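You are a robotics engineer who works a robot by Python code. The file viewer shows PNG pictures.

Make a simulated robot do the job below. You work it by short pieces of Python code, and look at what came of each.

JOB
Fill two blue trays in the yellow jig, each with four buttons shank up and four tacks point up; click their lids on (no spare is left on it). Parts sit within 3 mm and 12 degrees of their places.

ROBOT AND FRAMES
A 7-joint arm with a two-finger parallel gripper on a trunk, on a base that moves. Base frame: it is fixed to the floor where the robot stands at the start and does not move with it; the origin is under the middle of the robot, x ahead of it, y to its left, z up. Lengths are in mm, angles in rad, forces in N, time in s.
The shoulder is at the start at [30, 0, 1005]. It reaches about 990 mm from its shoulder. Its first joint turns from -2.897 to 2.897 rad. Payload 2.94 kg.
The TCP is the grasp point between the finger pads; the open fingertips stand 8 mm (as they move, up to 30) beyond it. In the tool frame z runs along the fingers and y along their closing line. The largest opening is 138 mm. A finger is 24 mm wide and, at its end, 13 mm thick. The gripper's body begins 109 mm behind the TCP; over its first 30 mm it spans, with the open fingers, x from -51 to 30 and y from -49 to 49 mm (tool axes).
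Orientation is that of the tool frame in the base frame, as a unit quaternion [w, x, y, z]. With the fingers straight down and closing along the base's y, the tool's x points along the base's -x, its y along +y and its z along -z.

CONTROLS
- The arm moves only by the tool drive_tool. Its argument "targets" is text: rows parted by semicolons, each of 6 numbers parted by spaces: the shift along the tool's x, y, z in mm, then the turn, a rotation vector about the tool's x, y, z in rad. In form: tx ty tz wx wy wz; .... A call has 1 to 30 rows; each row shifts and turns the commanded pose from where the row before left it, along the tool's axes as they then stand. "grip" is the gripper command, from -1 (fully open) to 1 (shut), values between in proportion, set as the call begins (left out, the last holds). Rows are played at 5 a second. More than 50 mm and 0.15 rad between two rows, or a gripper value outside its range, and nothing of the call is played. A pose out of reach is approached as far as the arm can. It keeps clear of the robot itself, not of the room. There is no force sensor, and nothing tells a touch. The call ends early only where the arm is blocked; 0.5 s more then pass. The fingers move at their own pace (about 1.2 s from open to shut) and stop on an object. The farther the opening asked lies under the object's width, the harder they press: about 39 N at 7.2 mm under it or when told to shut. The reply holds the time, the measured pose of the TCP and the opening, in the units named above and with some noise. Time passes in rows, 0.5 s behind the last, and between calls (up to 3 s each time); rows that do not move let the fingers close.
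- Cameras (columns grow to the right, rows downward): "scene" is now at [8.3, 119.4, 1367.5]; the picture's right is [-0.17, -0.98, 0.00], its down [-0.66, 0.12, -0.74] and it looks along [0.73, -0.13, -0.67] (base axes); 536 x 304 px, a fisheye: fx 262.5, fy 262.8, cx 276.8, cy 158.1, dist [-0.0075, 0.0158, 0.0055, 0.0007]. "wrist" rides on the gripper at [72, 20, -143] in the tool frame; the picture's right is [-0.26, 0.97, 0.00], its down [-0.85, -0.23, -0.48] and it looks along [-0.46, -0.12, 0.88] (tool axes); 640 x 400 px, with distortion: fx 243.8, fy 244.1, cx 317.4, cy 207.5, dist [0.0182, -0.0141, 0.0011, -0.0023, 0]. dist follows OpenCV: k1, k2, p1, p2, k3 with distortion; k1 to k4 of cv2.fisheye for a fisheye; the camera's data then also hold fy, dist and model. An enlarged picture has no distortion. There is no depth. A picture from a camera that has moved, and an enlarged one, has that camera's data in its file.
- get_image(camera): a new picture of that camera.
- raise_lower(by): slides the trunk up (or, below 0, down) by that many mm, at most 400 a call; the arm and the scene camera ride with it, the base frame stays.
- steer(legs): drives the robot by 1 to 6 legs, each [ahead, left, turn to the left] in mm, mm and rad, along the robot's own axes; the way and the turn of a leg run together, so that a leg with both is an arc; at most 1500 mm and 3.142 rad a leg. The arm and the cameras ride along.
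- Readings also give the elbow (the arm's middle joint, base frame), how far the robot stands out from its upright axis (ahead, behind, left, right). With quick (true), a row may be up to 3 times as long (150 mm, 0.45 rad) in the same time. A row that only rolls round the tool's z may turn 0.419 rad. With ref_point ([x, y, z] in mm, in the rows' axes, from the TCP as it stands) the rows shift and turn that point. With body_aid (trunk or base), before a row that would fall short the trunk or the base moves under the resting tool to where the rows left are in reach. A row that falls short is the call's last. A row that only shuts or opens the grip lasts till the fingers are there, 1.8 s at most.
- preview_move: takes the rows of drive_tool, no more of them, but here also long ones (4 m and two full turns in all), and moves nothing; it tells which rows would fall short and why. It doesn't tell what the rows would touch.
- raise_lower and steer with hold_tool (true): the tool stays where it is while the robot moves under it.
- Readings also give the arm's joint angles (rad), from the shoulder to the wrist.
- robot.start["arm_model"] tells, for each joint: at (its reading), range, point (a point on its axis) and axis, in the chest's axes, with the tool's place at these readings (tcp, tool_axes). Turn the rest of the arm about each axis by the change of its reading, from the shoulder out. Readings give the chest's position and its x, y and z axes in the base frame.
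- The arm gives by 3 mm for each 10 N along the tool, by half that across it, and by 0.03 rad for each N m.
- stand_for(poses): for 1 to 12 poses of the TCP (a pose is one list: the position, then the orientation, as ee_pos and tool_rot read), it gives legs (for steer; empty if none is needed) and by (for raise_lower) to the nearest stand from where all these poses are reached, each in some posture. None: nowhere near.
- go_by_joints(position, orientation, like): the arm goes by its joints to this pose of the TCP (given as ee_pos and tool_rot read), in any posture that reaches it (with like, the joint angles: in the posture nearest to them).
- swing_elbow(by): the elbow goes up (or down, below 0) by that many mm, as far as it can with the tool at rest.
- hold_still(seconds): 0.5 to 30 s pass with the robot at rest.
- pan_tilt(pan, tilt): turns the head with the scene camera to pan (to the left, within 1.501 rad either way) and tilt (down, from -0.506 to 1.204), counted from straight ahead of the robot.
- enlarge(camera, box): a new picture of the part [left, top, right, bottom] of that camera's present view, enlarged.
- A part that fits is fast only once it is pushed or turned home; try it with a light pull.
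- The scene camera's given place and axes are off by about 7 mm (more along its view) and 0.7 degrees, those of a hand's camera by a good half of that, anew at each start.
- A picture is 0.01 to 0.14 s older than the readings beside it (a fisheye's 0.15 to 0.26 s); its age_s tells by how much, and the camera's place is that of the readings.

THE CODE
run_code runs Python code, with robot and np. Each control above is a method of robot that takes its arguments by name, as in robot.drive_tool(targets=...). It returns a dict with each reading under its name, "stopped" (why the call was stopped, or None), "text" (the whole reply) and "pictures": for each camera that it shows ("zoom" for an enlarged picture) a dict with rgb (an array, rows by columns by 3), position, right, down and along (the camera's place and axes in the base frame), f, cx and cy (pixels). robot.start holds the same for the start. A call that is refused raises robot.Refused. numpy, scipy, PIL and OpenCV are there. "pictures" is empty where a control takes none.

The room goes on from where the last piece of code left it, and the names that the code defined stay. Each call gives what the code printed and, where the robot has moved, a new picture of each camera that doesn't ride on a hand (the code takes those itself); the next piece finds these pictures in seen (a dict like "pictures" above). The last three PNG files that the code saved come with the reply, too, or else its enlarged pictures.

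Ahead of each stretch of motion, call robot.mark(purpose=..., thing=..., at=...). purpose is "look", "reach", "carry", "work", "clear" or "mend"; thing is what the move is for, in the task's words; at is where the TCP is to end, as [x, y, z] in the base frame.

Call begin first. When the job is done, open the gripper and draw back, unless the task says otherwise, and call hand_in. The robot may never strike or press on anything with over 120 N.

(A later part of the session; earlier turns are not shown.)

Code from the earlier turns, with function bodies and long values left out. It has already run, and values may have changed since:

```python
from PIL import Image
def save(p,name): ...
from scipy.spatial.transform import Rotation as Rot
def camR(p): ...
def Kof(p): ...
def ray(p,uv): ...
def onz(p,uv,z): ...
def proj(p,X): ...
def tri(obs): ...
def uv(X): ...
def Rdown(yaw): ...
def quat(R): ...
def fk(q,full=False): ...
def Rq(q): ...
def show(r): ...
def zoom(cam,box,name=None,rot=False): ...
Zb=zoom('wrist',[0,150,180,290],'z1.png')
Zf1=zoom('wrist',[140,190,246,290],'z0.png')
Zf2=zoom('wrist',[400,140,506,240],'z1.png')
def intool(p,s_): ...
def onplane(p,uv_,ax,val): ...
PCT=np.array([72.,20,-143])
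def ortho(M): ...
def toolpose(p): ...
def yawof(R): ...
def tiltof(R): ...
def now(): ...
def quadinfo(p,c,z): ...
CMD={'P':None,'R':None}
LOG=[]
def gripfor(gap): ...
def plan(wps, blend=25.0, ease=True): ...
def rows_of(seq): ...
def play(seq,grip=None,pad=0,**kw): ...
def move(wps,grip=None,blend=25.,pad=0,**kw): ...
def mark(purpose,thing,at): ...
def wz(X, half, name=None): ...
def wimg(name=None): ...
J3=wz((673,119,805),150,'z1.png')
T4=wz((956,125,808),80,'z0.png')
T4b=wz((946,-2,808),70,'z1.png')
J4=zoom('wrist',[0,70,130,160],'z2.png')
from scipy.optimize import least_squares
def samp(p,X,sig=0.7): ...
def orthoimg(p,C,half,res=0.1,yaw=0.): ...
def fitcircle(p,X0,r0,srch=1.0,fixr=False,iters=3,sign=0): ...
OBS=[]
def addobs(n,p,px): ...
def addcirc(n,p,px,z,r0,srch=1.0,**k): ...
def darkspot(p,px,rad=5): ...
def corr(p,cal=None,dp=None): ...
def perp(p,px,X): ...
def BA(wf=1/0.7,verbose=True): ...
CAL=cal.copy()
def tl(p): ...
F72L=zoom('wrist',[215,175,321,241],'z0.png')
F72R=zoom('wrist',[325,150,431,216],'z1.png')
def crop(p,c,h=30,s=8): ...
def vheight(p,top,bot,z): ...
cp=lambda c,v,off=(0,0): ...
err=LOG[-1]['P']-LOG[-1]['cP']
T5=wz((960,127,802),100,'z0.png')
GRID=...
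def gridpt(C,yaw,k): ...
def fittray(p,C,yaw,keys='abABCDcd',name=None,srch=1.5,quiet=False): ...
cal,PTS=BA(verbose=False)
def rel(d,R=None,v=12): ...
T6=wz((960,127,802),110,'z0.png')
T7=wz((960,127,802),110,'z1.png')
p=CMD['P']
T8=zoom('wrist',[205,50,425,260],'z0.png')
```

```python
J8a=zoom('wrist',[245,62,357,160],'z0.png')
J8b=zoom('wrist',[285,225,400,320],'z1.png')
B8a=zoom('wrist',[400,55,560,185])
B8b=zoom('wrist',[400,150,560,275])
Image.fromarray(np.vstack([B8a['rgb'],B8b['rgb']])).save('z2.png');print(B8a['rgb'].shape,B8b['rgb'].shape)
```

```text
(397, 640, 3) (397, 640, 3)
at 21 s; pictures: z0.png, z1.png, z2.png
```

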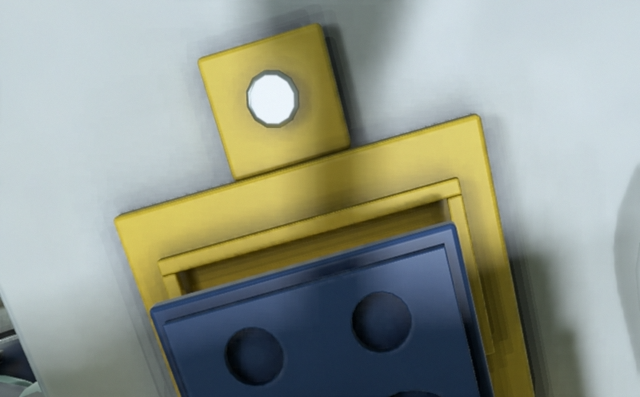

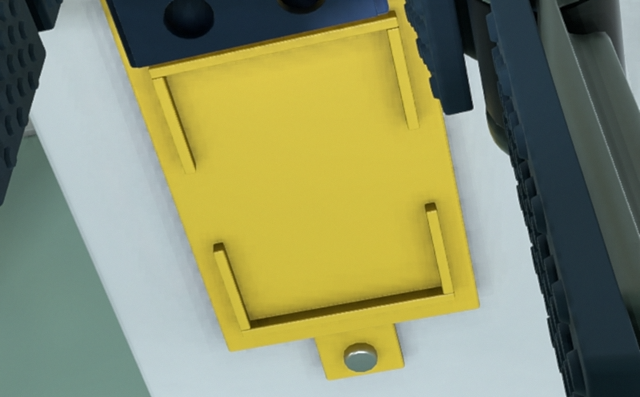

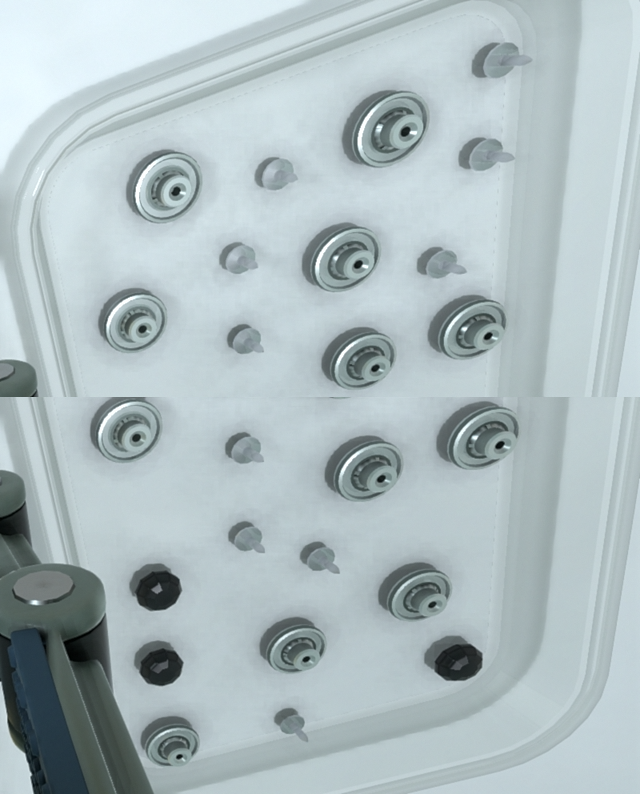

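```python
for n,px in zip([0,1,2,3,4,5],[(176,191),(142,328),(405,131),(358,264),(374,368),(491,337)]):
    q=darkspot(B8a,px,6);addobs('b%d'%n,B8a,q)
for n,px in zip([6,7,8],[(309,660-397),(433,605-397),(181,757-397)]):
    q=darkspot(B8b,px,5);addobs('b%d'%n,B8b,q)
addobs('bolt1',J8a,(273,98.5));addobs('bolt2',J8b,(360.5,355))
# slot corners: inner top corners of the rims
for n,p_,px in [('L0',J8a,(174,274)),('L1',J8a,(447,197)),('R0',J8b,(162,77)),('R1',J8b,(388,29)),('R2',J8b,(250,329)),('R3',J8b,(443,293)),
                ('R0',J3,(256,192)),('R1',J3,(358,260)),('R2',J3,(201,335)),('R3',J3,(292,388)),('R2',J4,(181,221)),('R3',J4,(421,180)),
                ('L1',J3,(474,38)),('L2',J3,(277,144)),('L3',J3,(380,220))]:
    addobs(n,p_,px)
def vkey(p): return tuple(np.round(p['position'],1))
def BA2(verbose=True,sp=0.7,sr=1.5):
    names=sorted({o[0] for o in OBS if len({vkey(a[1]) for a in OBS if a[0]==o[0]})>1});ob=[o for o in OBS if o[0] in names]
    views=list(dict.fromkeys(vkey(o[1]) for o in ob))
    X0=np.array([tri([(o[1],o[2]) for o in ob if o[0]==n])[0] for n in names])
    I=np.array([names.index(o[0]) for o in ob]);Vi=np.array([views.index(vkey(o[1])) for o in ob])
    Rs=np.array([toolpose(o[1])[1] for o in ob]);Os=np.array([o[1]['position'] for o in ob],float)
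    Ds=np.array([R.T@ray(o[1],o[2])[0] for R,o in zip(Rs,ob)])
    sg=np.array([(0.7 if o[0][0] in 'bt' else 1.3)/o[1]['f'] for o in ob]);nv=len(views)
    spv=np.array([3. if v[0]<400 else sp for v in views])
    def f(x):
        t=x[:3];M=Rot.from_rotvec(x[3:6]/1000).as_matrix();Vp=x[6:6+6*nv].reshape(-1,6);X=x[6+6*nv:].reshape(-1,3)
        dd=np.einsum('nij,nj->ni',Rs,Ds@M.T);dd=dd+np.cross(Vp[Vi,3:]/1000,dd);dd/=np.linalg.norm(dd,axis=1)[:,None]
        v=X[I]-Os-Rs@t-Vp[Vi,:3];n=np.linalg.norm(v,axis=1)
        e=(v-dd*(v*dd).sum(1)[:,None])/(n*sg)[:,None]
        return np.r_[e.ravel(),t/3.,x[3:6]/6.,(Vp[:,:3]/spv[:,None]).ravel(),(Vp[:,3:]/sr).ravel()]
    so=least_squares(f,np.r_[CAL,np.zeros(6*nv),X0.ravel()],loss='soft_l1')
    sd=np.sqrt(np.diag(np.linalg.inv(so.jac.T@so.jac)))[:6];res=so.fun[:3*len(ob)].reshape(-1,3)
    print('cal',so.x[:6],'sd',sd,'rms',np.sqrt((res**2).sum(1).mean()))
    PTS=dict(zip(names,so.x[6+6*nv:].reshape(-1,3)));VP=dict(zip(views,so.x[6:6+6*nv].reshape(-1,6)))
    if verbose:
        for v in views: print(np.array(v),VP[v])
        for n in names: print(n,PTS[n],np.array([np.linalg.norm(res[i]) for i,o in enumerate(ob) if o[0]==n]))
    return so.x[:6],PTS,VP
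cal,PTS,VP=BA2()
```

```text
cal [-0.33  2.33 -0.05  4.04 -0.78 -4.38] sd [1.03 1.24 3.   2.55 2.56 2.68] rms 0.6672637295589492
[ 907.4  189.  1027.4] [ 0.15 -0.69 -0.08 -0.25 -0.08  0.23]
[ 532.1  321.1 1206.2] [ 0.17 -0.25  0.06 -0.76 -0.21  0.79]
[ 677.6  238.3 1086.1] [-0.23  1.04  0.75  0.55 -0.47 -0.57]
[ 384.1  158.6 1206.5] [-0.18 -0.09 -0.89 -0.03  0.06  0.16]
[920.8 189.6 986.3] [-1.31  0.03 -0.21  0.12  0.56 -0.21]
[919.2 189.3 971.1] [ 0.49  0.15 -0.18  0.22 -0.24  0.51]
[ 600.9  229.9 1011.2] [ 0.14 -0.03 -0.07 -0.12 -0.14 -0.67]
L1 [624.89 214.69 805.08] [0.12 0.36]
R0 [662.16  91.2  808.89] [0.1  0.27]
R1 [703.63 128.56 808.27] [0.07 0.16]
R2 [723.82  24.57 808.39] [3.23 0.14 3.3 ]
R3 [763.94  62.   809.68] [0.45 0.71 0.46]
b0 [695.66 248.06 811.31] [0.36 0.27 0.18]
b1 [712.05 215.2  810.77] [0.08 0.08 0.11]
b2 [737.41 285.84 810.05] [0.84 0.29 0.32]
b3 [751.63 256.44 810.95] [0.17 0.24 0.28]
b4 [778.61 237.37 811.31] [0.2  0.08 0.05]
b5 [799.26 259.07 811.24] [0.27 0.27 0.18]
b6 [804.1  184.   811.74] [0.12 0.16 0.27]
b7 [822.78 215.94 811.76] [0.34 0.15 0.11]
b8 [795.69 135.23 811.65] [0.46 0.19 0.5 ]
bolt1 [587.65 214.48 805.06] [0.37 0.2  0.09]
bolt2 [759.55  25.66 806.61] [1.53 0.35 0.69 0.23 2.48]
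t1A [942.97 126.1  809.33] [0.25 0.26 0.17 0.14 0.33]
t1B [957.36 142.56 809.25] [0.24 0.22 0.06 0.08 0.25]
t1C [959.49 111.44 809.16] [0.15 0.06 0.4 ]
t1D [974.   127.87 809.16] [0.04 0.3  0.18]
t1a [926.54 140.54 808.82] [0.05 0.2  0.12 0.13 0.15]
t1b [940.91 157.1  809.62] [0.17 0.43 0.7  0.08 0.28]
t1c [975.95  96.92 809.3 ] [0.22 0.2  0.59 0.28 0.15]
t1d [990.55 113.27 809.02] [0.18 0.46 0.39 0.22 0.4 ]
at 21 s; pictures: none, as the robot has not moved
```

```python
CAL=cal.copy()
for p_,vs,z in ((F72L,[(292,68),(354,232)],26.2),(F72R,[(205,77),(238,255)],26.2),(Zf1,[(397,74),(454,184)],8),(Zf2,[(170,76),(179,210)],8)):
    print([onplane(tl(p_),v,2,z)[:2] for v in vs])
P8,R8=now()
L01=onz(corr(J8a),[(174,274),(447,197)],808.7);Rc=onz(corr(J8b),[(162,77),(388,29),(250,329),(443,293)],808.7)
print(L01,np.linalg.norm(L01[0]-L01[1]),Rc,Rc.mean(0))
d=Rc.mean(0)-L01.mean(0);JY=np.arctan2(d[1],d[0]);print(JY,np.linalg.norm(d))
b=onz(corr(J8b),(360.5,355),806)-onz(corr(J8a),(273,98.5),806);print(np.arctan2(b[1],b[0]),np.linalg.norm(b))
print('J3',onz(corr(J3),[(474,38),(277,144),(380,220),(256,192),(358,260),(201,335),(292,388)],808.7))
print('held');ht=fittray(T8,(P8[0],P8[1],P8[2]-20.4),yawof(R8),keys='abABcd');print(R8.T@(ht[0]-P8),ht[1]-yawof(R8))
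P7,R7=toolpose(T7);ht7=fittray(T7,(P7[0],P7[1],P7[2]-20.4),yawof(R7),keys='abABcd',quiet=True);print(R7.T@(ht7[0]-P7),ht7[1]-yawof(R7))
print(onz(corr(T7),[(153,57),(369,-1),(263,353),(438,315)],806))
```

```text
[array([ 11.04, -36.5 ]), array([-13.36, -37.04])]
[array([10.71, 36.24]), array([-13.44,  36.09])]
[array([ 10.63, -70.73]), array([-13.81, -71.08])]
[array([10.46, 69.8 ]), array([-13.9 ,  69.56])]
[[583.5  177.19 808.7 ]
 [624.36 215.01 808.7 ]] 55.67418403489964 [[662.15  91.1  808.7 ]
 [703.34 128.91 808.7 ]
 [724.08  23.17 808.7 ]
 [764.63  61.15 808.7 ]] [713.55  76.08 808.7 ]
-0.8306689943013065 162.54803977851435
-0.8307971739089989 255.42607445076095
J3 [[625.8  214.15 808.7 ]
 [645.34 110.4  808.7 ]
 [687.5  146.34 808.7 ]
 [662.45  90.49 808.7 ]
 [703.66 127.73 808.7 ]
 [723.82  24.33 808.7 ]
 [764.88  60.42 808.7 ]]
held
a [603.95 181.43 847.78] r 4.78 e 0.06 n 72
b [620.02 196.53 847.78] r 4.86 e 0.06 n 72
A [618.87 165.39 847.78] r 9.73 e 0.08 n 72
B [634.95 180.35 847.78] r 9.68 e 0.06 n 72
c [648.86 133.14 847.78] r 4.60 e 0.11 n 72
d [664.9  148.04 847.78] r 4.55 e 0.08 n 72
tray [634.42 164.8 ] yaw -0.8224 scale 0.9860 rms 0.05 abABcd
[ 1.52 -0.05 20.4 ] 0.0008868075830180677
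tray [959.01 127.61] yaw -0.7253 scale 0.9869 rms 0.06 abABcd
[ 1.56 -0.06 20.4 ] 0.000813476764036869
[[ 908.8   138.01  806.  ]
 [ 943.49  176.37  806.  ]
 [ 974.42   79.35  806.  ]
 [1008.79  118.    806.  ]]
at 21 s; pictures: none, as the robot has not moved
```

```python
GRID={'a':(-33,-11),'b':(-33,11),'A':(-11,-11),'B':(-11,11),'C':(11,-11),'D':(11,11),'c':(33,-11),'d':(33,11)}
def rotz(a,R=None): return Rot.from_euler('z',a).as_matrix()@(CMD['R'] if R is None else R)
r=move([rel((0.2,-2.3,-26.5),rotz(-0.008),v=14)])
P9,R9=now()
J9=zoom('wrist',[225,62,375,160],'z0.png')
J9b=zoom('wrist',[285,225,400,330],'z1.png')
T9=zoom('wrist',[205,50,425,260],'z2.png')
print(P9+R9@[1.52,-0.05,20.4],yawof(R9))
```

```text
t 22.2 n 4 P [635.59 161.04 841.79] err [-0.61  0.34  0.29] rot err mrad [0.72 2.   4.16] ee-P [0.91 0.56 0.21] gap 52.8
[634.49 162.15 821.39] -0.8338444945299113
at 22 s; pictures: scene, z0.png, z1.png, z2.png
```

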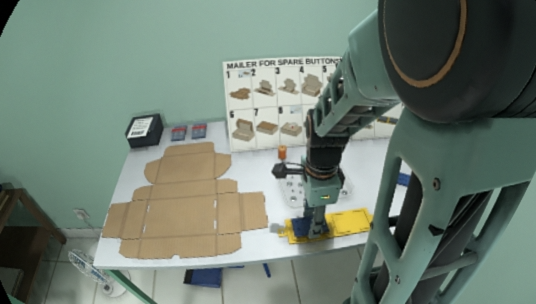

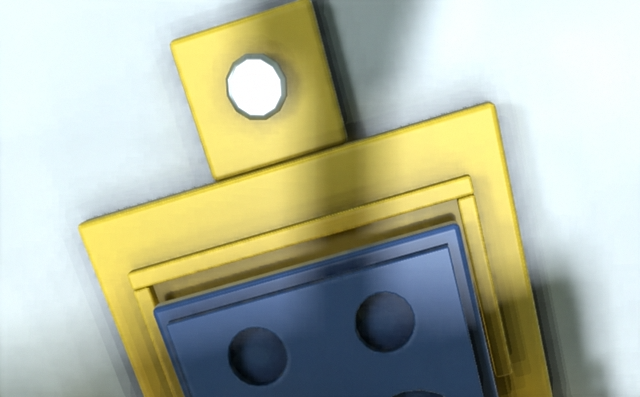

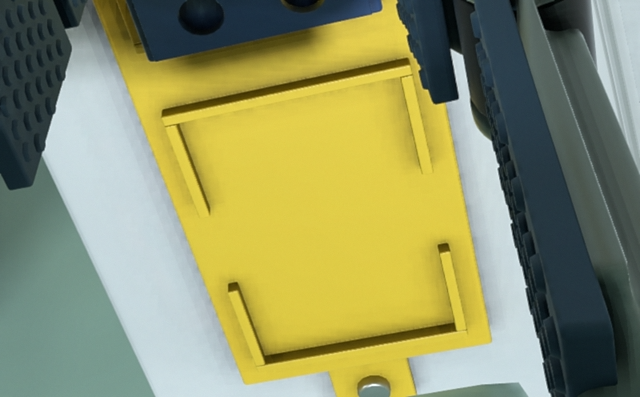

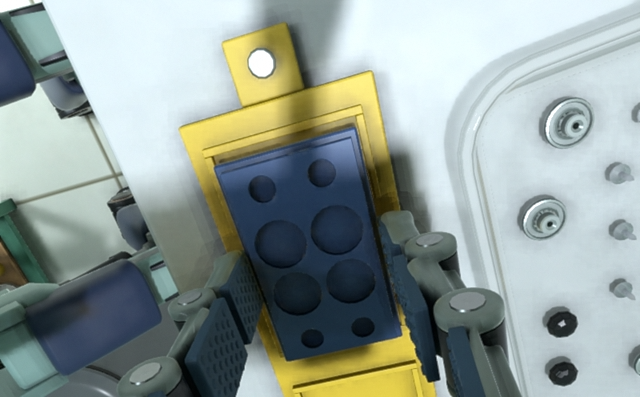

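```python
EJ=np.array([np.cos(JY),np.sin(JY),0]);FJ=np.array([-np.sin(JY),np.cos(JY),0]);SL=np.array([634.6,162.5,0])
def jig(X): X=np.atleast_2d(X)-SL;return np.c_[X@EJ,X@FJ,X[:,2]]
print('rim',jig(onz(corr(J9),[(147,288),(459,197)],808.7)))
print('tray',jig(onz(corr(J9),[(153,310),(459,226)],821.4-3.3)))
print('R',jig(onz(corr(J9b),[(176,124),(402,76),(264,364),(456,330)],808.7)))
print(onz(corr(J9),(256.5,87),805.06),PTS['bolt1'])
addobs('bolt1',J9,(256.5,87));addobs('L0',J9,(147,288));addobs('L1',J9,(459,197))
for n,px in zip(['R0','R1','R2','R3'],[(176,124),(402,76),(264,364),(456,330)]): addobs(n,J9b,px)
```

```text
rim [[-46.21 -28.51 808.7 ]
 [-46.52  27.3  808.7 ]]
tray [[-43.85 -26.16 818.1 ]
 [-43.52  26.05 818.1 ]]
R [[ 69.88 -28.39 808.7 ]
 [ 69.69  27.13 808.7 ]
 [161.23 -29.08 808.7 ]
 [160.88  26.46 808.7 ]]
[586.44 214.5  805.06] [587.65 214.48 805.06]
at 22 s; pictures: none, as the robot has not moved
```

```python
r=move([rel(-0.9*EJ-0.6*FJ+[0,0,-3],v=6),rel(-0.9*EJ-0.6*FJ+[0,0,-10.5],v=5)],blend=1)
P10,R10=now()
T10=zoom('wrist',[205,50,425,260],'z2.png')
J10=zoom('wrist',[225,62,375,160],'z0.png')
ht=fittray(T10,(P10[0],P10[1],P10[2]-20.4),yawof(R10),keys='abABcd',quiet=True);print(R10.T@(ht[0]-P10),ht[1]-yawof(R10))
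```

```text
t 23.3 n 4 P [633.77 161.35 834.97] err [-1.38  0.39  3.97] rot err mrad [-0.97 -0.06  5.44] ee-P [2.03 0.15 0.53] gap 52.8
tray [632.7  162.42] yaw -0.8321 scale 0.9997 rms 0.04 abABcd
[ 1.53 -0.06 20.4 ] 0.0004376566278987415
at 23 s; pictures: scene, z2.png, z0.png
```

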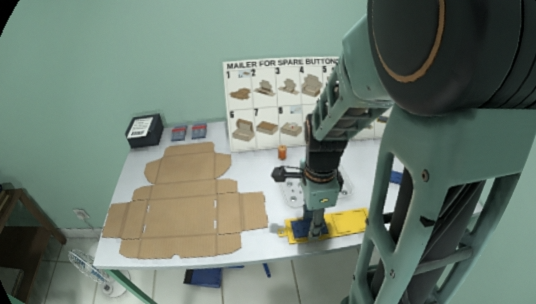

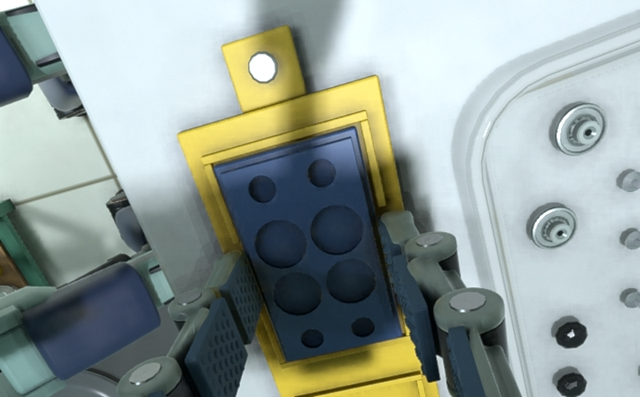

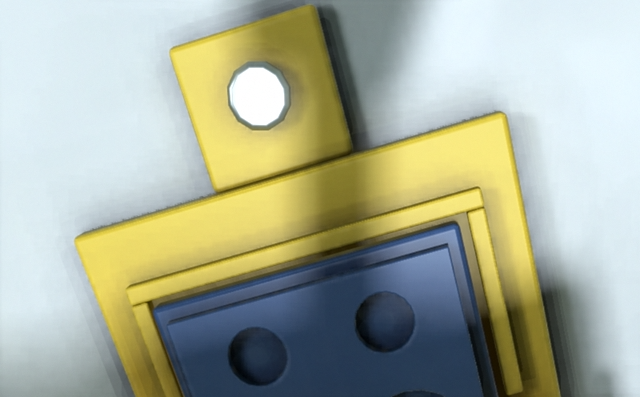

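```python
Fa=zoom('wrist',[300,140,406,240],'z0.png');Fb=zoom('wrist',[215,140,321,240],'z1.png')
print('rim h',vheight(J9b,(360,348),(359,339.5),808.7),vheight(J9b,(290,95),(288.5,85.5),808.7), 'far',vheight(J4,(300,199),(300,190),808.7))
print('plate',vheight(J4,(525,231),(532,226),805))
for z in (807,809,811,813):
    a=jig(onz(corr(J10),[(145,303),(468,212)],z));b=jig(onz(corr(J9),[(147,288),(459,197)],z));c=jig(onz(corr(J8a),[(174,274),(447,197)],z));print(z,a[:,:2].ravel(),a[1,1]-a[0,1],b[1,1]-b[0,1],c[1,1]-c[0,1])
print('tray',jig(onz(corr(J10),[(153,310),(459,226)],P10[2]-23.7)))
print('rim end',jig(onz(corr(J10),[(507,395)],809)),'tcp',jig(P10))
```

```text
rim h (np.float64(2.8000000000000003), np.float64(0.2064597088465171)) (np.float64(3.7), np.float64(0.637215894935844)) far (np.float64(0.30000000000000004), np.float64(8.903977489932295))
plate (np.float64(2.15), np.float64(3.3619398659179476))
807 [-46.   -29.44 -46.    26.86] 56.30372610476948 56.35359686423692 56.14015502967621
809 [-46.3  -28.85 -46.3   26.8 ] 55.64499395327655 55.720210973271755 55.590441165490276
811 [-46.6  -28.26 -46.6   26.73] 54.9862618017837 55.08682508230672 55.040727301304315
813 [-46.9  -27.67 -46.9   26.66] 54.327529650290856 54.45343919134159 54.4910134371183
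tray [[-45.22 -27.32 811.27]
 [-44.95  24.86 811.27]]
rim end [[-14.98  26.65 809.  ]] tcp [[  0.29  -1.39 834.97]]
at 23 s; pictures: z0.png, z1.png
```

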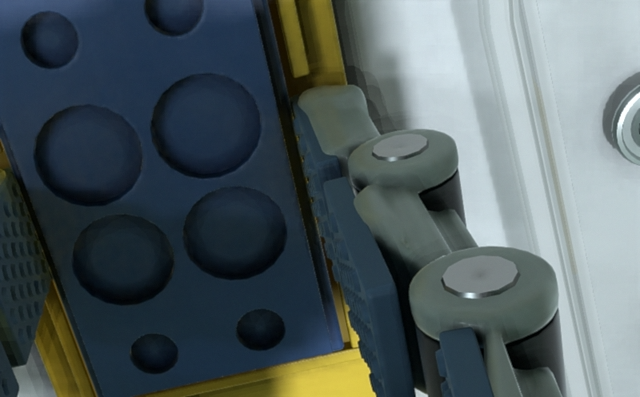

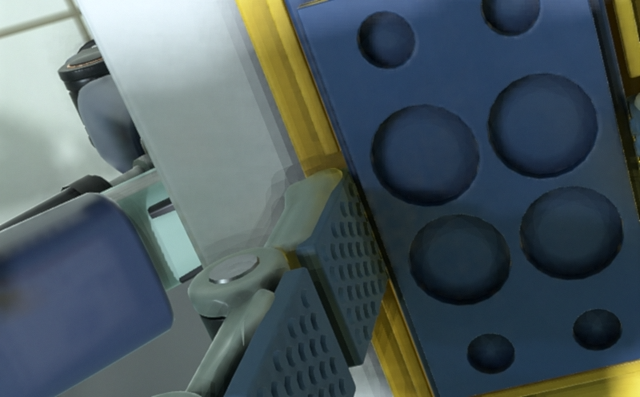

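```python
mark('clear','first blue tray',[635,161,870])
r=play([(CMD['P']+[0,0,2.5],CMD['R'])],grip=gripfor(70),pad=1)
P11,R11=now()
T11=zoom('wrist',[205,50,425,260],'z2.png')
J11=zoom('wrist',[225,62,375,160],'z0.png')
ht=fittray(T11,(632.7,162.4,814),JY,keys='abABcd',quiet=True)
print(onz(corr(J10),(259.5,95.5),805.06))
print(jig(onz(corr(J9b),[(209,214),(238,290),(422,173),(442,251)],808.7)))
```

```text
t 23.9 n 2 P [633.65 161.72 833.8 ] err [-1.5   0.76  0.3 ] rot err mrad [-0.76  1.41  3.75] ee-P [0.95 0.38 1.2 ] gap 70.0
tray [632.56 162.69] yaw -0.8375 scale 1.0019 rms 0.04 abABcd
[586.2  214.39 805.06]
[[100.57 -28.63 808.7 ]
 [129.71 -28.55 808.7 ]
 [100.79  26.75 808.7 ]
 [129.17  27.41 808.7 ]]
at 24 s; pictures: scene, z2.png, z0.png
```

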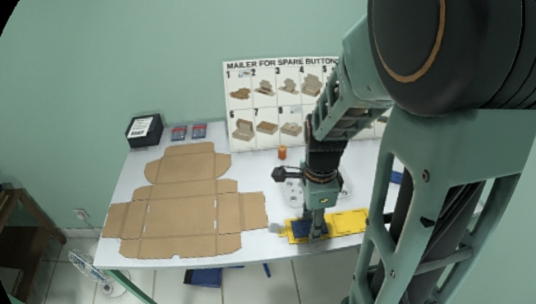

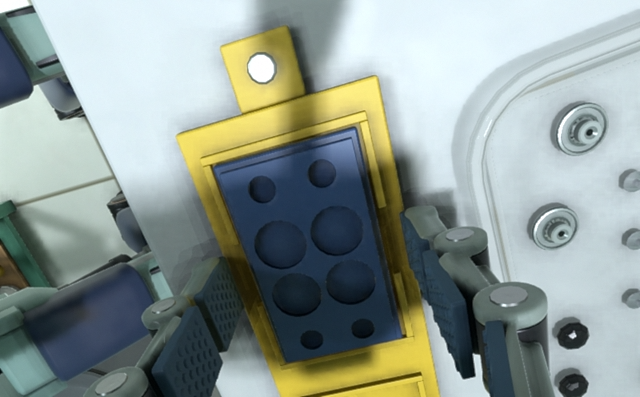

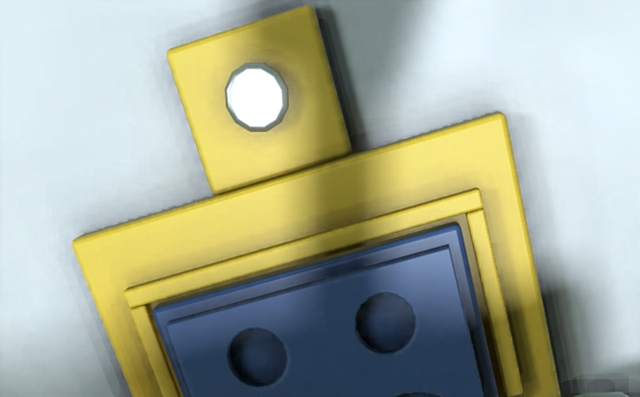

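```python
FC=[([(F72L,(292,68)),(F72L,(354,232)),(F72R,(205,77)),(F72R,(238,255))],26.2),([(Zf1,(397,74)),(Zf1,(454,184)),(Zf2,(170,76)),(Zf2,(179,210))],8.)]
def BA2(verbose=True,sp=0.7,sr=1.5):
    names=sorted({o[0] for o in OBS if len({vkey(a[1]) for a in OBS if a[0]==o[0]})>1});ob=[o for o in OBS if o[0] in names]
    views=list(dict.fromkeys(vkey(o[1]) for o in ob))
    X0=np.array([tri([(o[1],o[2]) for o in ob if o[0]==n])[0] for n in names])
    I=np.array([names.index(o[0]) for o in ob]);Vi=np.array([views.index(vkey(o[1])) for o in ob])
    Rs=np.array([toolpose(o[1])[1] for o in ob]);Os=np.array([o[1]['position'] for o in ob],float)
    Ds=np.array([R.T@ray(o[1],o[2])[0] for R,o in zip(Rs,ob)])
    sg=np.array([(0.7 if o[0][0] in 'bt' else 1.3)/o[1]['f'] for o in ob]);nv=len(views)
    spv=np.array([3. if v[0]<400 else sp for v in views])
    fd=[(np.array([toolpose(p)[1].T@ray(p,px)[0] for p,px in g]),z) for g,z in FC]
    def f(x):
        t=x[:3];M=Rot.from_rotvec(x[3:6]/1000).as_matrix();Vp=x[6:6+6*nv].reshape(-1,6);X=x[6+6*nv:].reshape(-1,3)
        dd=np.einsum('nij,nj->ni',Rs,Ds@M.T);dd=dd+np.cross(Vp[Vi,3:]/1000,dd);dd/=np.linalg.norm(dd,axis=1)[:,None]
        v=X[I]-Os-Rs@t-Vp[Vi,:3];n=np.linalg.norm(v,axis=1)
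        e=(v-dd*(v*dd).sum(1)[:,None])/(n*sg)[:,None]
        fr=[]
        for d,z in fd:
            d=d@M.T;o=PCT+t;pp=o+d*((z-o[2])/d[:,2])[:,None];fr+=list(pp.mean(0)[:2]/0.3)+[(pp[:2,0].mean()-pp[2:,0].mean())/0.3]
        return np.r_[e.ravel(),t/3.,x[3:6]/6.,(Vp[:,:3]/spv[:,None]).ravel(),(Vp[:,3:]/sr).ravel(),fr]
    so=least_squares(f,np.r_[CAL,np.zeros(6*nv),X0.ravel()],loss='soft_l1')
    sd=np.sqrt(np.diag(np.linalg.inv(so.jac.T@so.jac)))[:6];res=so.fun[:3*len(ob)].reshape(-1,3)
    print('cal',so.x[:6],'sd',sd,'rms',np.sqrt((res**2).sum(1).mean()),'finger',so.fun[-3*len(fd):]*0.3)
    PTS=dict(zip(names,so.x[6+6*nv:].reshape(-1,3)));VP=dict(zip(views,so.x[6:6+6*nv].reshape(-1,6)))
    if verbose:
        for v in views: print(np.array(v),VP[v])
        for n in names: print(n,PTS[n],np.array([np.linalg.norm(res[i]) for i,o in enumerate(ob) if o[0]==n]))
    return so.x[:6],PTS,VP
cal,PTS,VP=BA2(False);CAL=cal.copy()
print({k:PTS[k] for k in('t1a','t1d','b0','b8','R0','R3','L0','bolt1')})
ZT=float(np.mean([PTS['t1'+k][2] for k in 'abcdABCD']));print(ZT)
quadinfo(corr(Zb),[(132,93),(276,128),(288,191),(148,158)],ZT)
T2,Y2,_=fittray(Zb,(945.7,-1.5,ZT),-1.36,srch=1.5,quiet=True)
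print(onz(corr(T4b),[(404,112),(332,301)],ZT),gridpt(T2,Y2,'b'),gridpt(T2,Y2,'d'))
```

```text
cal [-0.05  2.37  2.38  3.85 -0.47 -5.18] sd [0.88 0.5  1.62 2.12 2.25 1.59] rms 0.7213131079248846 finger [ 0.11  0.16  0.15 -0.16 -0.1   0.02]
{'t1a': array([926.37, 140.78, 805.92]), 't1d': array([990.59, 113.46, 805.99]), 'b0': array([695.17, 248.25, 808.74]), 'b8': array([795.33, 135.42, 808.91]), 'R0': array([661.91,  91.11, 805.67]), 'R3': array([763.55,  62.04, 806.81]), 'L0': array([583.16, 177.41, 806.31]), 'bolt1': array([587.15, 214.61, 802.46])}
806.248901394608
c [948.38  -0.63 806.25] [ 679.09 -662.01  806.25] len [82.6  49.22 84.54 48.84] ang [ 1.8   0.23 -1.35 -2.96]
tray [946.44  -0.69] yaw -1.3168 scale 0.9897 rms 0.00 Ac
[[953.4   34.55 806.25]
 [967.14 -30.28 806.25]] [948.79  34.01 806.25] [965.37 -29.87 806.25]
at 24 s; pictures: none, as the robot has not moved
```

```python
def BA2(verbose=True,sp=0.7,sr=1.5):
    names=sorted({o[0] for o in OBS if len({vkey(a[1]) for a in OBS if a[0]==o[0]})>1});ob=[o for o in OBS if o[0] in names]
    views=list(dict.fromkeys(vkey(o[1]) for o in ob))
    X0=np.array([tri([(o[1],o[2]) for o in ob if o[0]==n])[0] for n in names])
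    I=np.array([names.index(o[0]) for o in ob]);Vi=np.array([views.index(vkey(o[1])) for o in ob])
    Rs=np.array([toolpose(o[1])[1] for o in ob]);Os=np.array([o[1]['position'] for o in ob],float)
    Ds=np.array([R.T@ray(o[1],o[2])[0] for R,o in zip(Rs,ob)])
    sg=np.array([(0.7 if o[0][0] in 'btk' else 1.3)/o[1]['f'] for o in ob]);nv=len(views)
    spv=np.array([3. if v[0]<400 else sp for v in views])
    fd=[(np.array([toolpose(p)[1].T@ray(p,px)[0] for p,px in g]),z) for g,z in FC]
    it1=[names.index('t1'+k) for k in 'abAB'+'cd'];v6=views.index(vkey(T6))
    def f(x):
        t=x[:3];M=Rot.from_rotvec(x[3:6]/1000).as_matrix();Vp=x[6:6+6*nv].reshape(-1,6);X=x[6+6*nv:].reshape(-1,3)
        dd=np.einsum('nij,nj->ni',Rs,Ds@M.T);dd=dd+np.cross(Vp[Vi,3:]/1000,dd);dd/=np.linalg.norm(dd,axis=1)[:,None]
        v=X[I]-Os-Rs@t-Vp[Vi,:3];n=np.linalg.norm(v,axis=1)
        e=(v-dd*(v*dd).sum(1)[:,None])/(n*sg)[:,None]
        fr=[(X[it1,2].mean()-Vp[v6,2]-809.1)/0.2]
        for d,z in fd:
            d=d@M.T;o=PCT+t;pp=o+d*((z-o[2])/d[:,2])[:,None];fr+=list(pp.mean(0)[:2]/0.3)+[(pp[:2,0].mean()-pp[2:,0].mean())/0.3]
        return np.r_[e.ravel(),t/3.,x[3:6]/6.,(Vp[:,:3]/spv[:,None]).ravel(),(Vp[:,3:]/sr).ravel(),fr]
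    so=least_squares(f,np.r_[CAL,np.zeros(6*nv),X0.ravel()],loss='soft_l1')
    sd=np.sqrt(np.diag(np.linalg.inv(so.jac.T@so.jac)))[:6];res=so.fun[:3*len(ob)].reshape(-1,3)
    print('cal',so.x[:6],'sd',sd,'rms',np.sqrt((res**2).sum(1).mean()),'finger',so.fun[-3*len(fd):]*0.3)
    PTS=dict(zip(names,so.x[6+6*nv:].reshape(-1,3)));VP=dict(zip(views,so.x[6:6+6*nv].reshape(-1,6)))
    if verbose:
        for v in views: print(np.array(v),VP[v])
        for n in names: print(n,PTS[n],np.array([np.linalg.norm(res[i]) for i,o in enumerate(ob) if o[0]==n]))
    return so.x[:6],PTS,VP
cal,PTS,VP=BA2(False);CAL=cal.copy()
print({k:PTS[k] for k in('t1a','t1d','b0','b8','R0','R3','L0','bolt1')})
ZT=float(np.mean([PTS['t1'+k][2] for k in 'abcdABCD']));print(ZT)
bd=onz(corr(T4b),[(404,112),(332,301)],ZT);d=bd[1]-bd[0];Y2=np.arctan2(d[1],d[0]);T2=bd.mean(0)-11*np.array([-np.sin(Y2),np.cos(Y2),0]);print(T2,Y2)
mark('reach','second blue tray',[T2[0],T2[1],830])
p=CMD['P']
r=move([((p[0],p[1],875),CMD['R'],28),((T2[0]-15,T2[1]+8,880),Rdown(Y2),46),((T2[0],T2[1],846),Rdown(Y2),22)],blend=28)
T12=wz(T2,110,'z0.png')
T2,Y2,_=fittray(T12,T2,Y2,keys='abABcd',srch=2.5,name='t2')
W12=wimg('w.png')
```

```text
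cal [ 0.84  2.55  0.78  3.79 -1.62 -5.66] sd [0.53 0.49 1.   2.14 2.09 1.55] rms 0.7233259787304624 finger [ 0.07  0.16  0.12 -0.28 -0.13 -0.04]
{'t1a': array([925.76, 141.53, 808.28]), 't1d': array([989.65, 114.43, 808.62]), 'b0': array([694.8 , 248.72, 810.79]), 'b8': array([795.01, 136.04, 810.92]), 'R0': array([661.69,  91.76, 807.65]), 'R3': array([763.3 ,  62.73, 808.83]), 'L0': array([582.98, 177.92, 808.07]), 'bolt1': array([586.96, 215.09, 804.25])}
808.7303015956232
[949.08   1.03 808.73] -1.3612935893288096
t 26.7 n 12 P [951.29   3.74 847.59] err [2.21 2.71 1.59] rot err mrad [0.18 0.38 0.39] ee-P [-0.59 -1.04 -1.09] gap 70.0
a [932.56  31.1  808.73] r 5.01 e 0.03 n 72
b [954.1   35.59 808.73] r 5.02 e 0.05 n 72
A [936.98   9.48 808.73] r 9.89 e 0.04 n 72
B [958.59  13.97 808.73] r 9.96 e 0.03 n 72
c [946.   -34.05 808.73] r 4.74 e 0.09 n 72
d [967.64 -29.52 808.73] r 4.73 e 0.05 n 72
tray [950.06   0.81] yaw -1.3664 scale 1.0074 rms 0.05 abABcd
at 27 s; pictures: scene, z0.png, w.png
```

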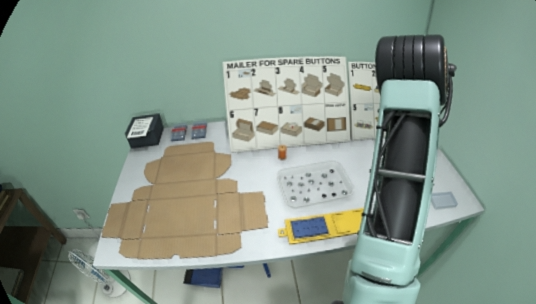

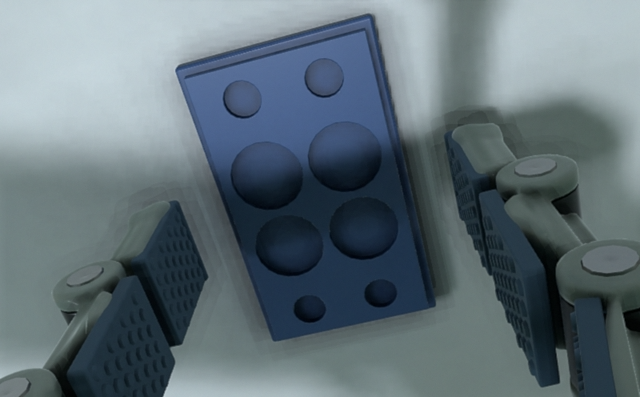

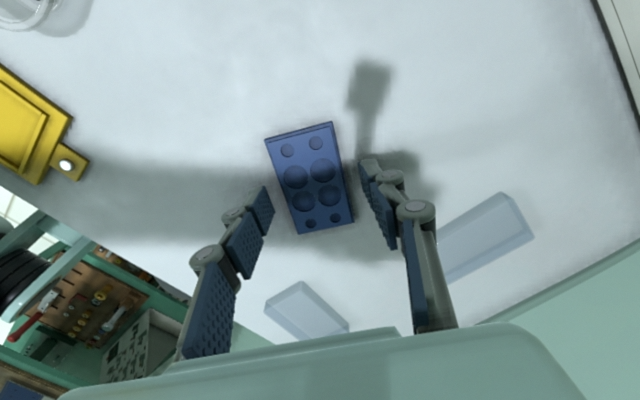

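```python
def traypose(p,C,yaw,keys='abABcd',**k):
    C=np.array(C,float)
    for it in range(2):
        C2,yaw,s=fittray(p,C,yaw,keys=keys,quiet=True,**(k if it==0 else {}))
        o=corr(p)['position'];C=o+(C2-o)/s
    return C,yaw
LidA12=zoom('wrist',[425,185,545,290],'z0.png');LidB12=zoom('wrist',[250,272,362,345],'z1.png')
addobs('bolt2',zb:=zoom('wrist',[0,110,106,190]),darkspot({'rgb':255-zb['rgb']},proj(zb,onz(W12,(65,165),805)),25))
C,yw=traypose(T12,T2,Y2);P,R=now();print(C,yw,P,yawof(R))
d=C+[0,0,21.6]-P;print(d)
r=move([rel(d*[1,1,0.4],rotz(yw-yawof(R)),v=10),rel(d,rotz(yw-yawof(R)),v=8)],blend=3)
r=play([],grip=gripfor(47),pad=1)
T13=wz(C,110,'z2.png');P,R=now()
C,yw=traypose(T13,C,yw);HT=R.T@(C-P);HY=yw-yawof(R);print(C,HT,HY)
```

```text
tray [950.06   0.8 ] yaw -1.3664 scale 1.0074 rms 0.05 abABcd
tray [950.12   1.38] yaw -1.3665 scale 1.0001 rms 0.05 abABcd
[950.12   1.39 810.08] -1.366514137963361 [951.29   3.74 847.59] -1.3609000627441796
[ -1.17  -2.35 -15.91]
t 27.8 n 4 P [948.29   1.1  830.62] err [0.38 2.42 0.53] rot err mrad [1.13 0.9  0.42] ee-P [-0.39 -1.1   1.18] gap 70.0
t 29.0 n 1 P [948.1    0.87 830.98] err [0.19 2.18 0.89] rot err mrad [1.61 0.2  0.48] ee-P [-0.4  -1.07  1.22] gap 52.9
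tray [948.58   1.51] yaw -1.3650 scale 0.9877 rms 0.05 abABcd
tray [948.49   0.57] yaw -1.3649 scale 1.0000 rms 0.06 abABcd
[948.5    0.57 808.05] [-0.41  0.32 22.93] 0.001520341440502726
at 29 s; pictures: scene, z0.png, z1.png, z2.png
```

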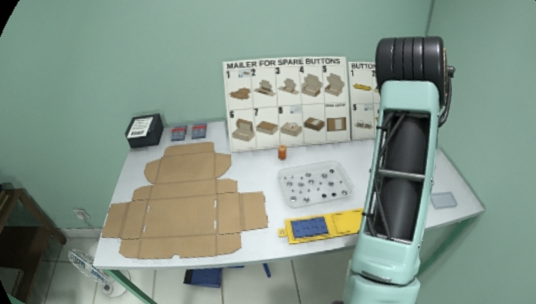

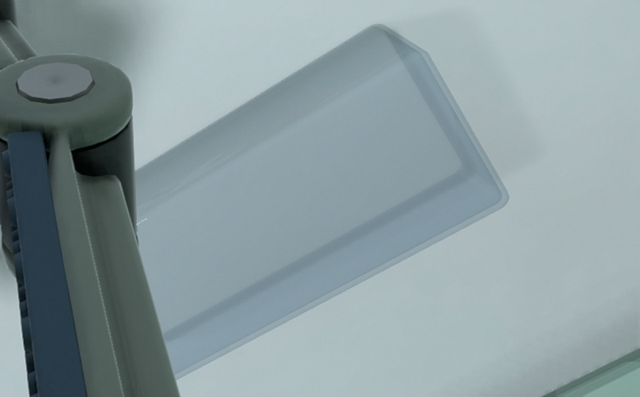

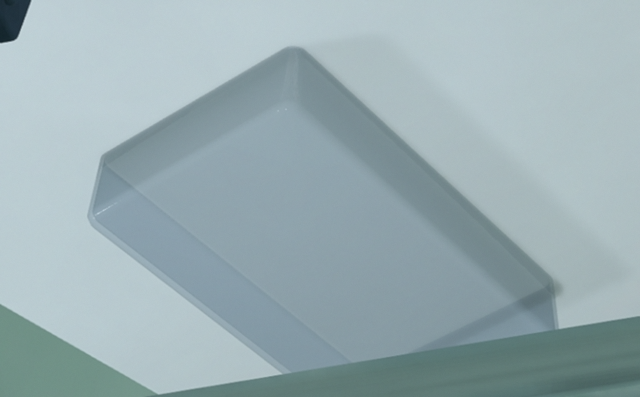

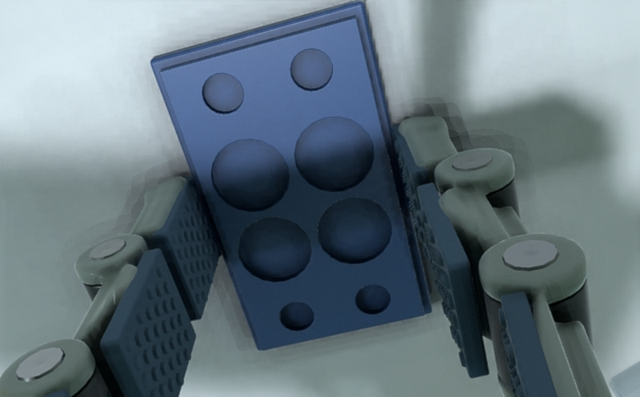

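```python
SR=np.mean([PTS['R%d'%i] for i in range(4)],0);print(SR)
Rt=Rdown(JY-HY);tgt=SR-Rt@HT;tgt[2]=845.5
mark('carry','second blue tray',[tgt[0],tgt[1],836])
p=CMD['P']
r=move([((p[0],p[1],872),CMD['R'],25),((tgt[0],tgt[1],874),Rt,45),(tgt,Rt,15)],blend=25)
P,R=now()
T14=zoom('wrist',[205,50,425,260],'z2.png')
J14=zoom('wrist',[225,62,375,160],'z0.png')
J14b=zoom('wrist',[275,195,385,280],'z1.png')
C,yw=traypose(T14,P+R@HT,yawof(R));print(R.T@(C-P),yw-yawof(R))
```

```text
[712.82  77.08 807.87]
t 31.4 n 10 P [711.38  79.08 846.32] err [-0.93  1.92  0.82] rot err mrad [-1.35 -0.98 -3.64] ee-P [-0.28  0.42  0.28] gap 52.9
tray [711.94  78.88] yaw -0.8378 scale 1.0013 rms 0.08 abABc
tray [711.91  78.97] yaw -0.8374 scale 1.0001 rms 0.07 abABcd
[-0.39  0.32 22.72] -0.0016168260184721284
at 31 s; pictures: scene, z2.png, z0.png, z1.png
```

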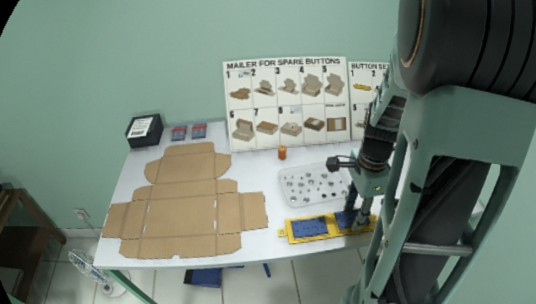

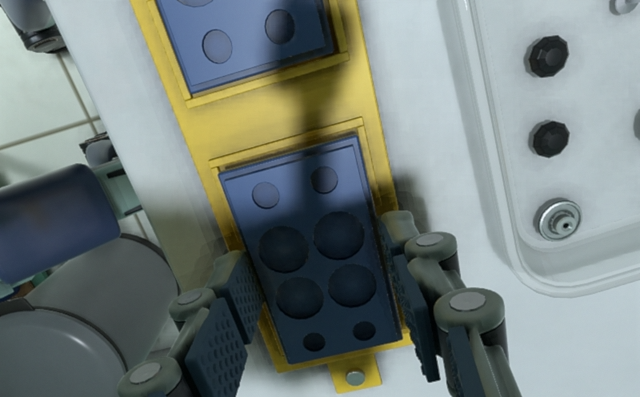

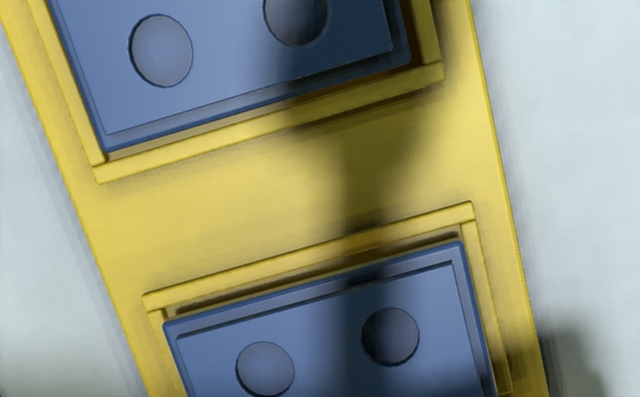

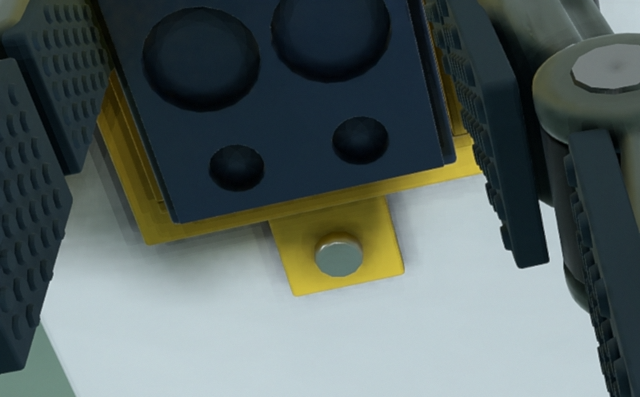

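```python
for z in (807.9,809.5):
    a=jig(onz(corr(J14),[(160,309),(459,223)],z));print(a,a[1,1]-a[0,1])
a=jig(onz(corr(J14),[(160,309),(459,223)],808.7))
print('tray',jig(C),jig(onz(corr(J14),[(163,324),(463,243)],C[2]-3.3)))
sc=np.array([a[:,0].mean()+45.6,a[:,1].mean()]);dd=sc-jig(C)[0,:2];print(dd, JY-yw)
addobs('R0',J14,(160,309));addobs('R1',J14,(459,223));addobs('bolt2',J14b,(339,258.5))
```

```text
[[ 69.19 -27.76 807.9 ]
 [ 68.96  27.58 807.9 ]] 55.34700363127097
[[ 68.94 -27.31 809.5 ]
 [ 68.71  27.55 809.5 ]] 54.8564506968922
tray [[113.81   0.75 823.61]] [[ 69.69 -24.68 820.31]
 [ 70.17  27.22 820.31]]
[ 0.74 -0.74] 0.006776957275434592
at 31 s; pictures: none, as the robot has not moved
```

```python
d=0.7*EJ-1.1*FJ
r=move([rel(d+[0,0,-4],rotz(0.003),v=6),rel(d+[0,0,-11],rotz(0.003),v=5)],blend=1)
P,R=now()
J15=zoom('wrist',[225,62,375,160],'z0.png')
T15=zoom('wrist',[205,50,425,260],'z2.png')
C,yw=traypose(T15,P+R@HT,yawof(R));print(C,R.T@(C-P),yw-yawof(R))
T15a=zoom('wrist',[190,0,380,118],'z1.png')
print(traypose(T15a,(632.5,162.7,814),JY,keys='CDcd'))
```

```text
t 32.4 n 4 P [712.85  77.47 838.57] err [0.88 1.57 4.07] rot err mrad [ -7.38 -10.71   3.54] ee-P [-0.85  0.23  0.23] gap 52.9
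tray [713.78  77.  ] yaw -0.8320 scale 1.0188 rms 0.19 abABcd
tray [713.13  78.3 ] yaw -0.8320 scale 1.0001 rms 0.19 abABcd
[713.13  78.31 818.69] [ 0.68  0.72 19.87] -0.006360889529808622
tray [633.5  163.32] yaw -0.8351 scale 0.9901 rms 0.05 CDcd
tray [633.05 163.48] yaw -0.8352 scale 1.0000 rms 0.05 CDcd
(array([633.05, 163.48, 812.34]), np.float64(-0.835241658378179))
at 32 s; pictures: scene, z0.png, z2.png, z1.png
```

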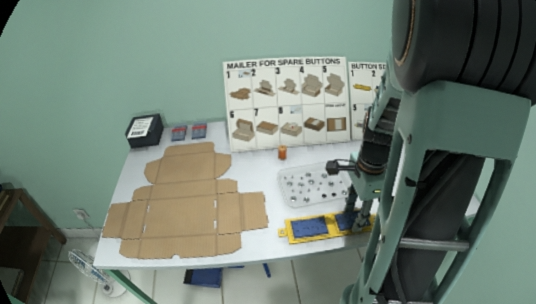

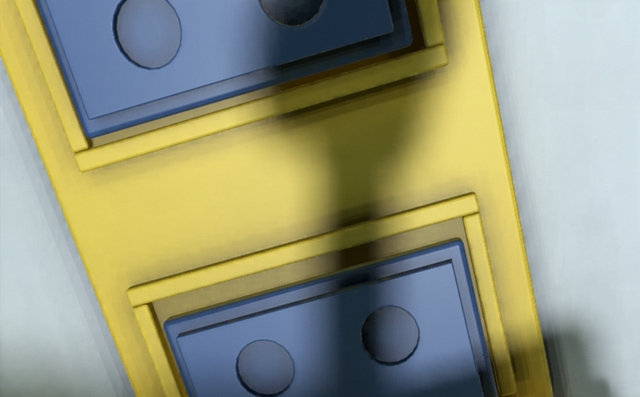

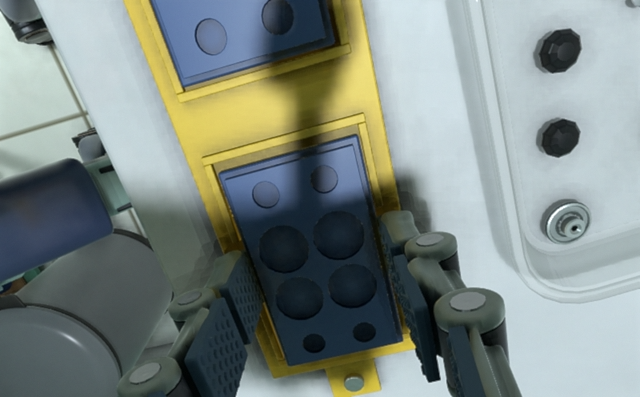

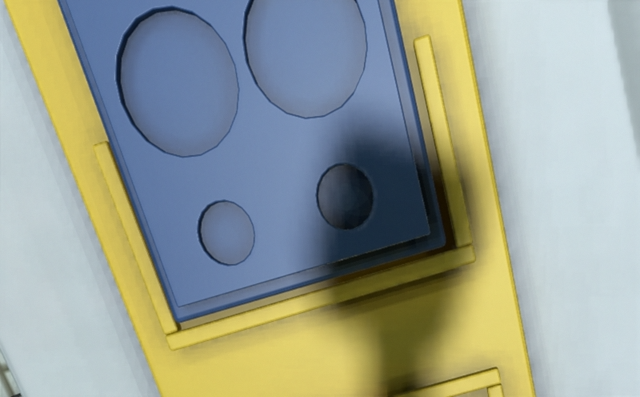

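```python
for z in (806,807.5,809):
    a=jig(onz(corr(J15),[(147,303),(464,215)],z));print(a.ravel(),a[1,1]-a[0,1])
for z in (811,812.5,814):
    a=jig(onz(corr(J15),[(163,323),(463,242)],z));print('tray',a.ravel(),a[1,1]-a[0,1])
print(jig(onz(corr(J15),[(89,148),(426,48)],807.5)),jig(onz(corr(J15),[(88,138),(413,46)],809)))
```

```text
[ 69.44 -28.11 806.    69.21  28.15 806.  ] 56.26071070801071
[ 69.19 -27.67 807.5   68.96  28.1  807.5 ] 55.77548097921108
[ 68.95 -27.24 809.    68.72  28.05 809.  ] 55.290251250411515
tray [ 72.44 -25.26 811.    72.43  26.92 811.  ] 52.1845284235102
tray [ 72.16 -24.84 812.5   72.15  26.88 812.5 ] 51.721132277229636
tray [ 71.88 -24.42 814.    71.87  26.84 814.  ] 51.25773613094906
[[ 43.97 -27.66 807.5 ]
 [ 43.9   27.7  807.5 ]] [[ 42.56 -26.81 809.  ]
 [ 43.12  25.81 809.  ]]
at 32 s; pictures: none, as the robot has not moved
```

```python
mark('mend','second blue tray',[711.5,78.5,835])
d=-1.2*EJ-0.2*FJ
p=CMD['P'].copy()
r=play([(p+[0,0,4.5]+0.3*d,CMD['R']),(p+d+[0,0,4.5],CMD['R']),(p+d+[0,0,2],CMD['R']),(p+d+[0,0,-0.5],CMD['R'])])
P,R=now()
J16=zoom('wrist',[225,62,375,160],'z0.png')
T16=zoom('wrist',[205,50,425,260],'z2.png')
C,yw=traypose(T16,P+R@HT,yawof(R));print(C,R.T@(C-P),yw-yawof(R))
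T16a=zoom('wrist',[190,0,380,118])
print(traypose(T16a,(632.5,162.7,814),JY,keys='CDcd'))
```

```text
t 33.4 n 4 P [712.78  76.91 838.08] err [1.77 0.26 4.08] rot err mrad [ -4.92 -10.24   0.45] ee-P [-0.78 -0.11  1.02] gap 52.9
tray [713.73  76.47] yaw -0.8364 scale 1.0191 rms 0.13 abcd
tray [713.08  77.79] yaw -0.8363 scale 1.0004 rms 0.13 abcd
[713.06  77.81 818.3 ] [ 0.68  0.73 19.78] -0.007513288955113051
tray [635.11 162.46] yaw -0.8324 scale 0.9829 rms 0.00 cd
tray [634.41 162.98] yaw -0.8377 scale 1.0039 rms 0.05 CDcd
(array([634.58, 162.91, 811.78]), np.float64(-0.8376737125252635))
at 33 s; pictures: scene, z0.png, z2.png
```

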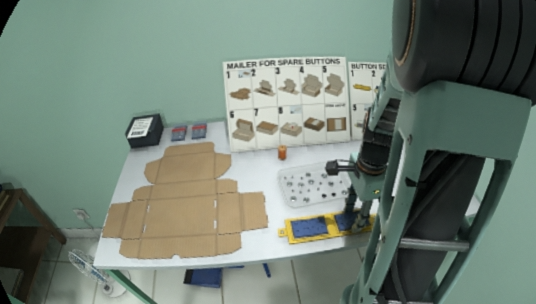

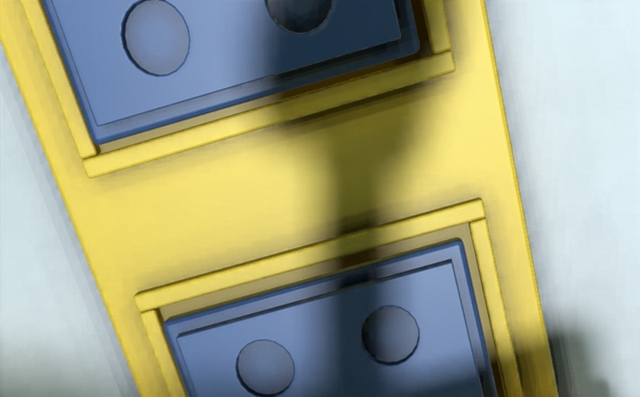

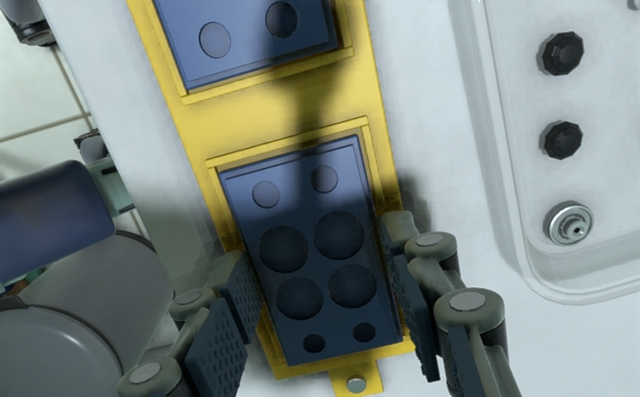

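```python
J16b=zoom('wrist',[275,195,385,280]);a=np.asarray(J16b['rgb'],float);Image.fromarray((255*(a/255)**0.6).astype(np.uint8)).resize((1280,794),Image.BICUBIC).save('z1.png')
def pnp_tray(p,C,yaw,keys='abABCDcd'):
    q=corr(p);px=[];K=[]
    for k in keys:
        r0=5.0 if k.islower() else 10.
        try: c,r_,e,m=fitcircle(q,gridpt(C,yaw,k),r0,0.8)
        except Exception: continue
        if m>30 and e<0.1 and abs(r_-r0)<0.45: px.append(proj(q,c));K.append(k)
    G=np.array([gridpt((0,0,0),0,k) for k in K]);px=np.array(px)
    def M(x): return Rot.from_euler('z',x[5]).as_matrix()@Rot.from_rotvec([x[3],x[4],0]).as_matrix()
    so=least_squares(lambda x:(proj(q,G@M(x).T+x[:3])-px).ravel(),np.r_[C,0,0,yaw],x_scale=[1,1,1,.01,.01,.01])
    print('pnp',so.x[:3],'roll,pitch mrad',so.x[3:5]*1000,'yaw %.4f'%so.x[5],'rms px %.2f'%np.sqrt((so.fun**2).mean()),''.join(K))
    return so.x[:3],M(so.x)
pnp_tray(T14,P14:=np.array([711.9,79,823.6]),-0.837)
pnp_tray(T11,np.array([632.2,163,813.5]),-0.837)
c,M=pnp_tray(T16,np.array([713.7,76.5,815.5]),-0.836)
print(jig(np.array([c+M@[a_,b_,-7.3] for a_ in(-44,44) for b_ in (-26,26)])))
a=jig(onz(corr(J16),[(153,309),(470,221)],807.5));print(a.ravel(),a[1,1]-a[0,1])
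print(jig([PTS[k] for k in('R0','R1','R2','R3','bolt2')]))
```

```text
pnp [711.96  78.79 823.15] roll,pitch mrad [ 2.17 -6.93] yaw -0.8373 rms px 0.17 abABCc
pnp [632.11 163.67 813.18] roll,pitch mrad [-7.59 -5.62] yaw -0.8369 rms px 0.07 abABCDd
pnp [713.43  76.84 815.65] roll,pitch mrad [ -4.57 -39.42] yaw -0.8323 rms px 0.11 abCDc
[[ 72.69 -25.53 806.74]
 [ 72.77  26.47 806.5 ]
 [160.62 -25.66 810.21]
 [160.7   26.34 809.97]]
[ 70.55 -27.18 807.5   70.46  28.6  807.5 ] 55.77403531697932
[[ 70.51 -27.7  807.65]
 [ 70.81  28.15 807.02]
 [161.53 -27.58 808.  ]
 [160.46  27.74 808.83]
 [184.35   0.09 805.84]]
at 33 s; pictures: z1.png
```

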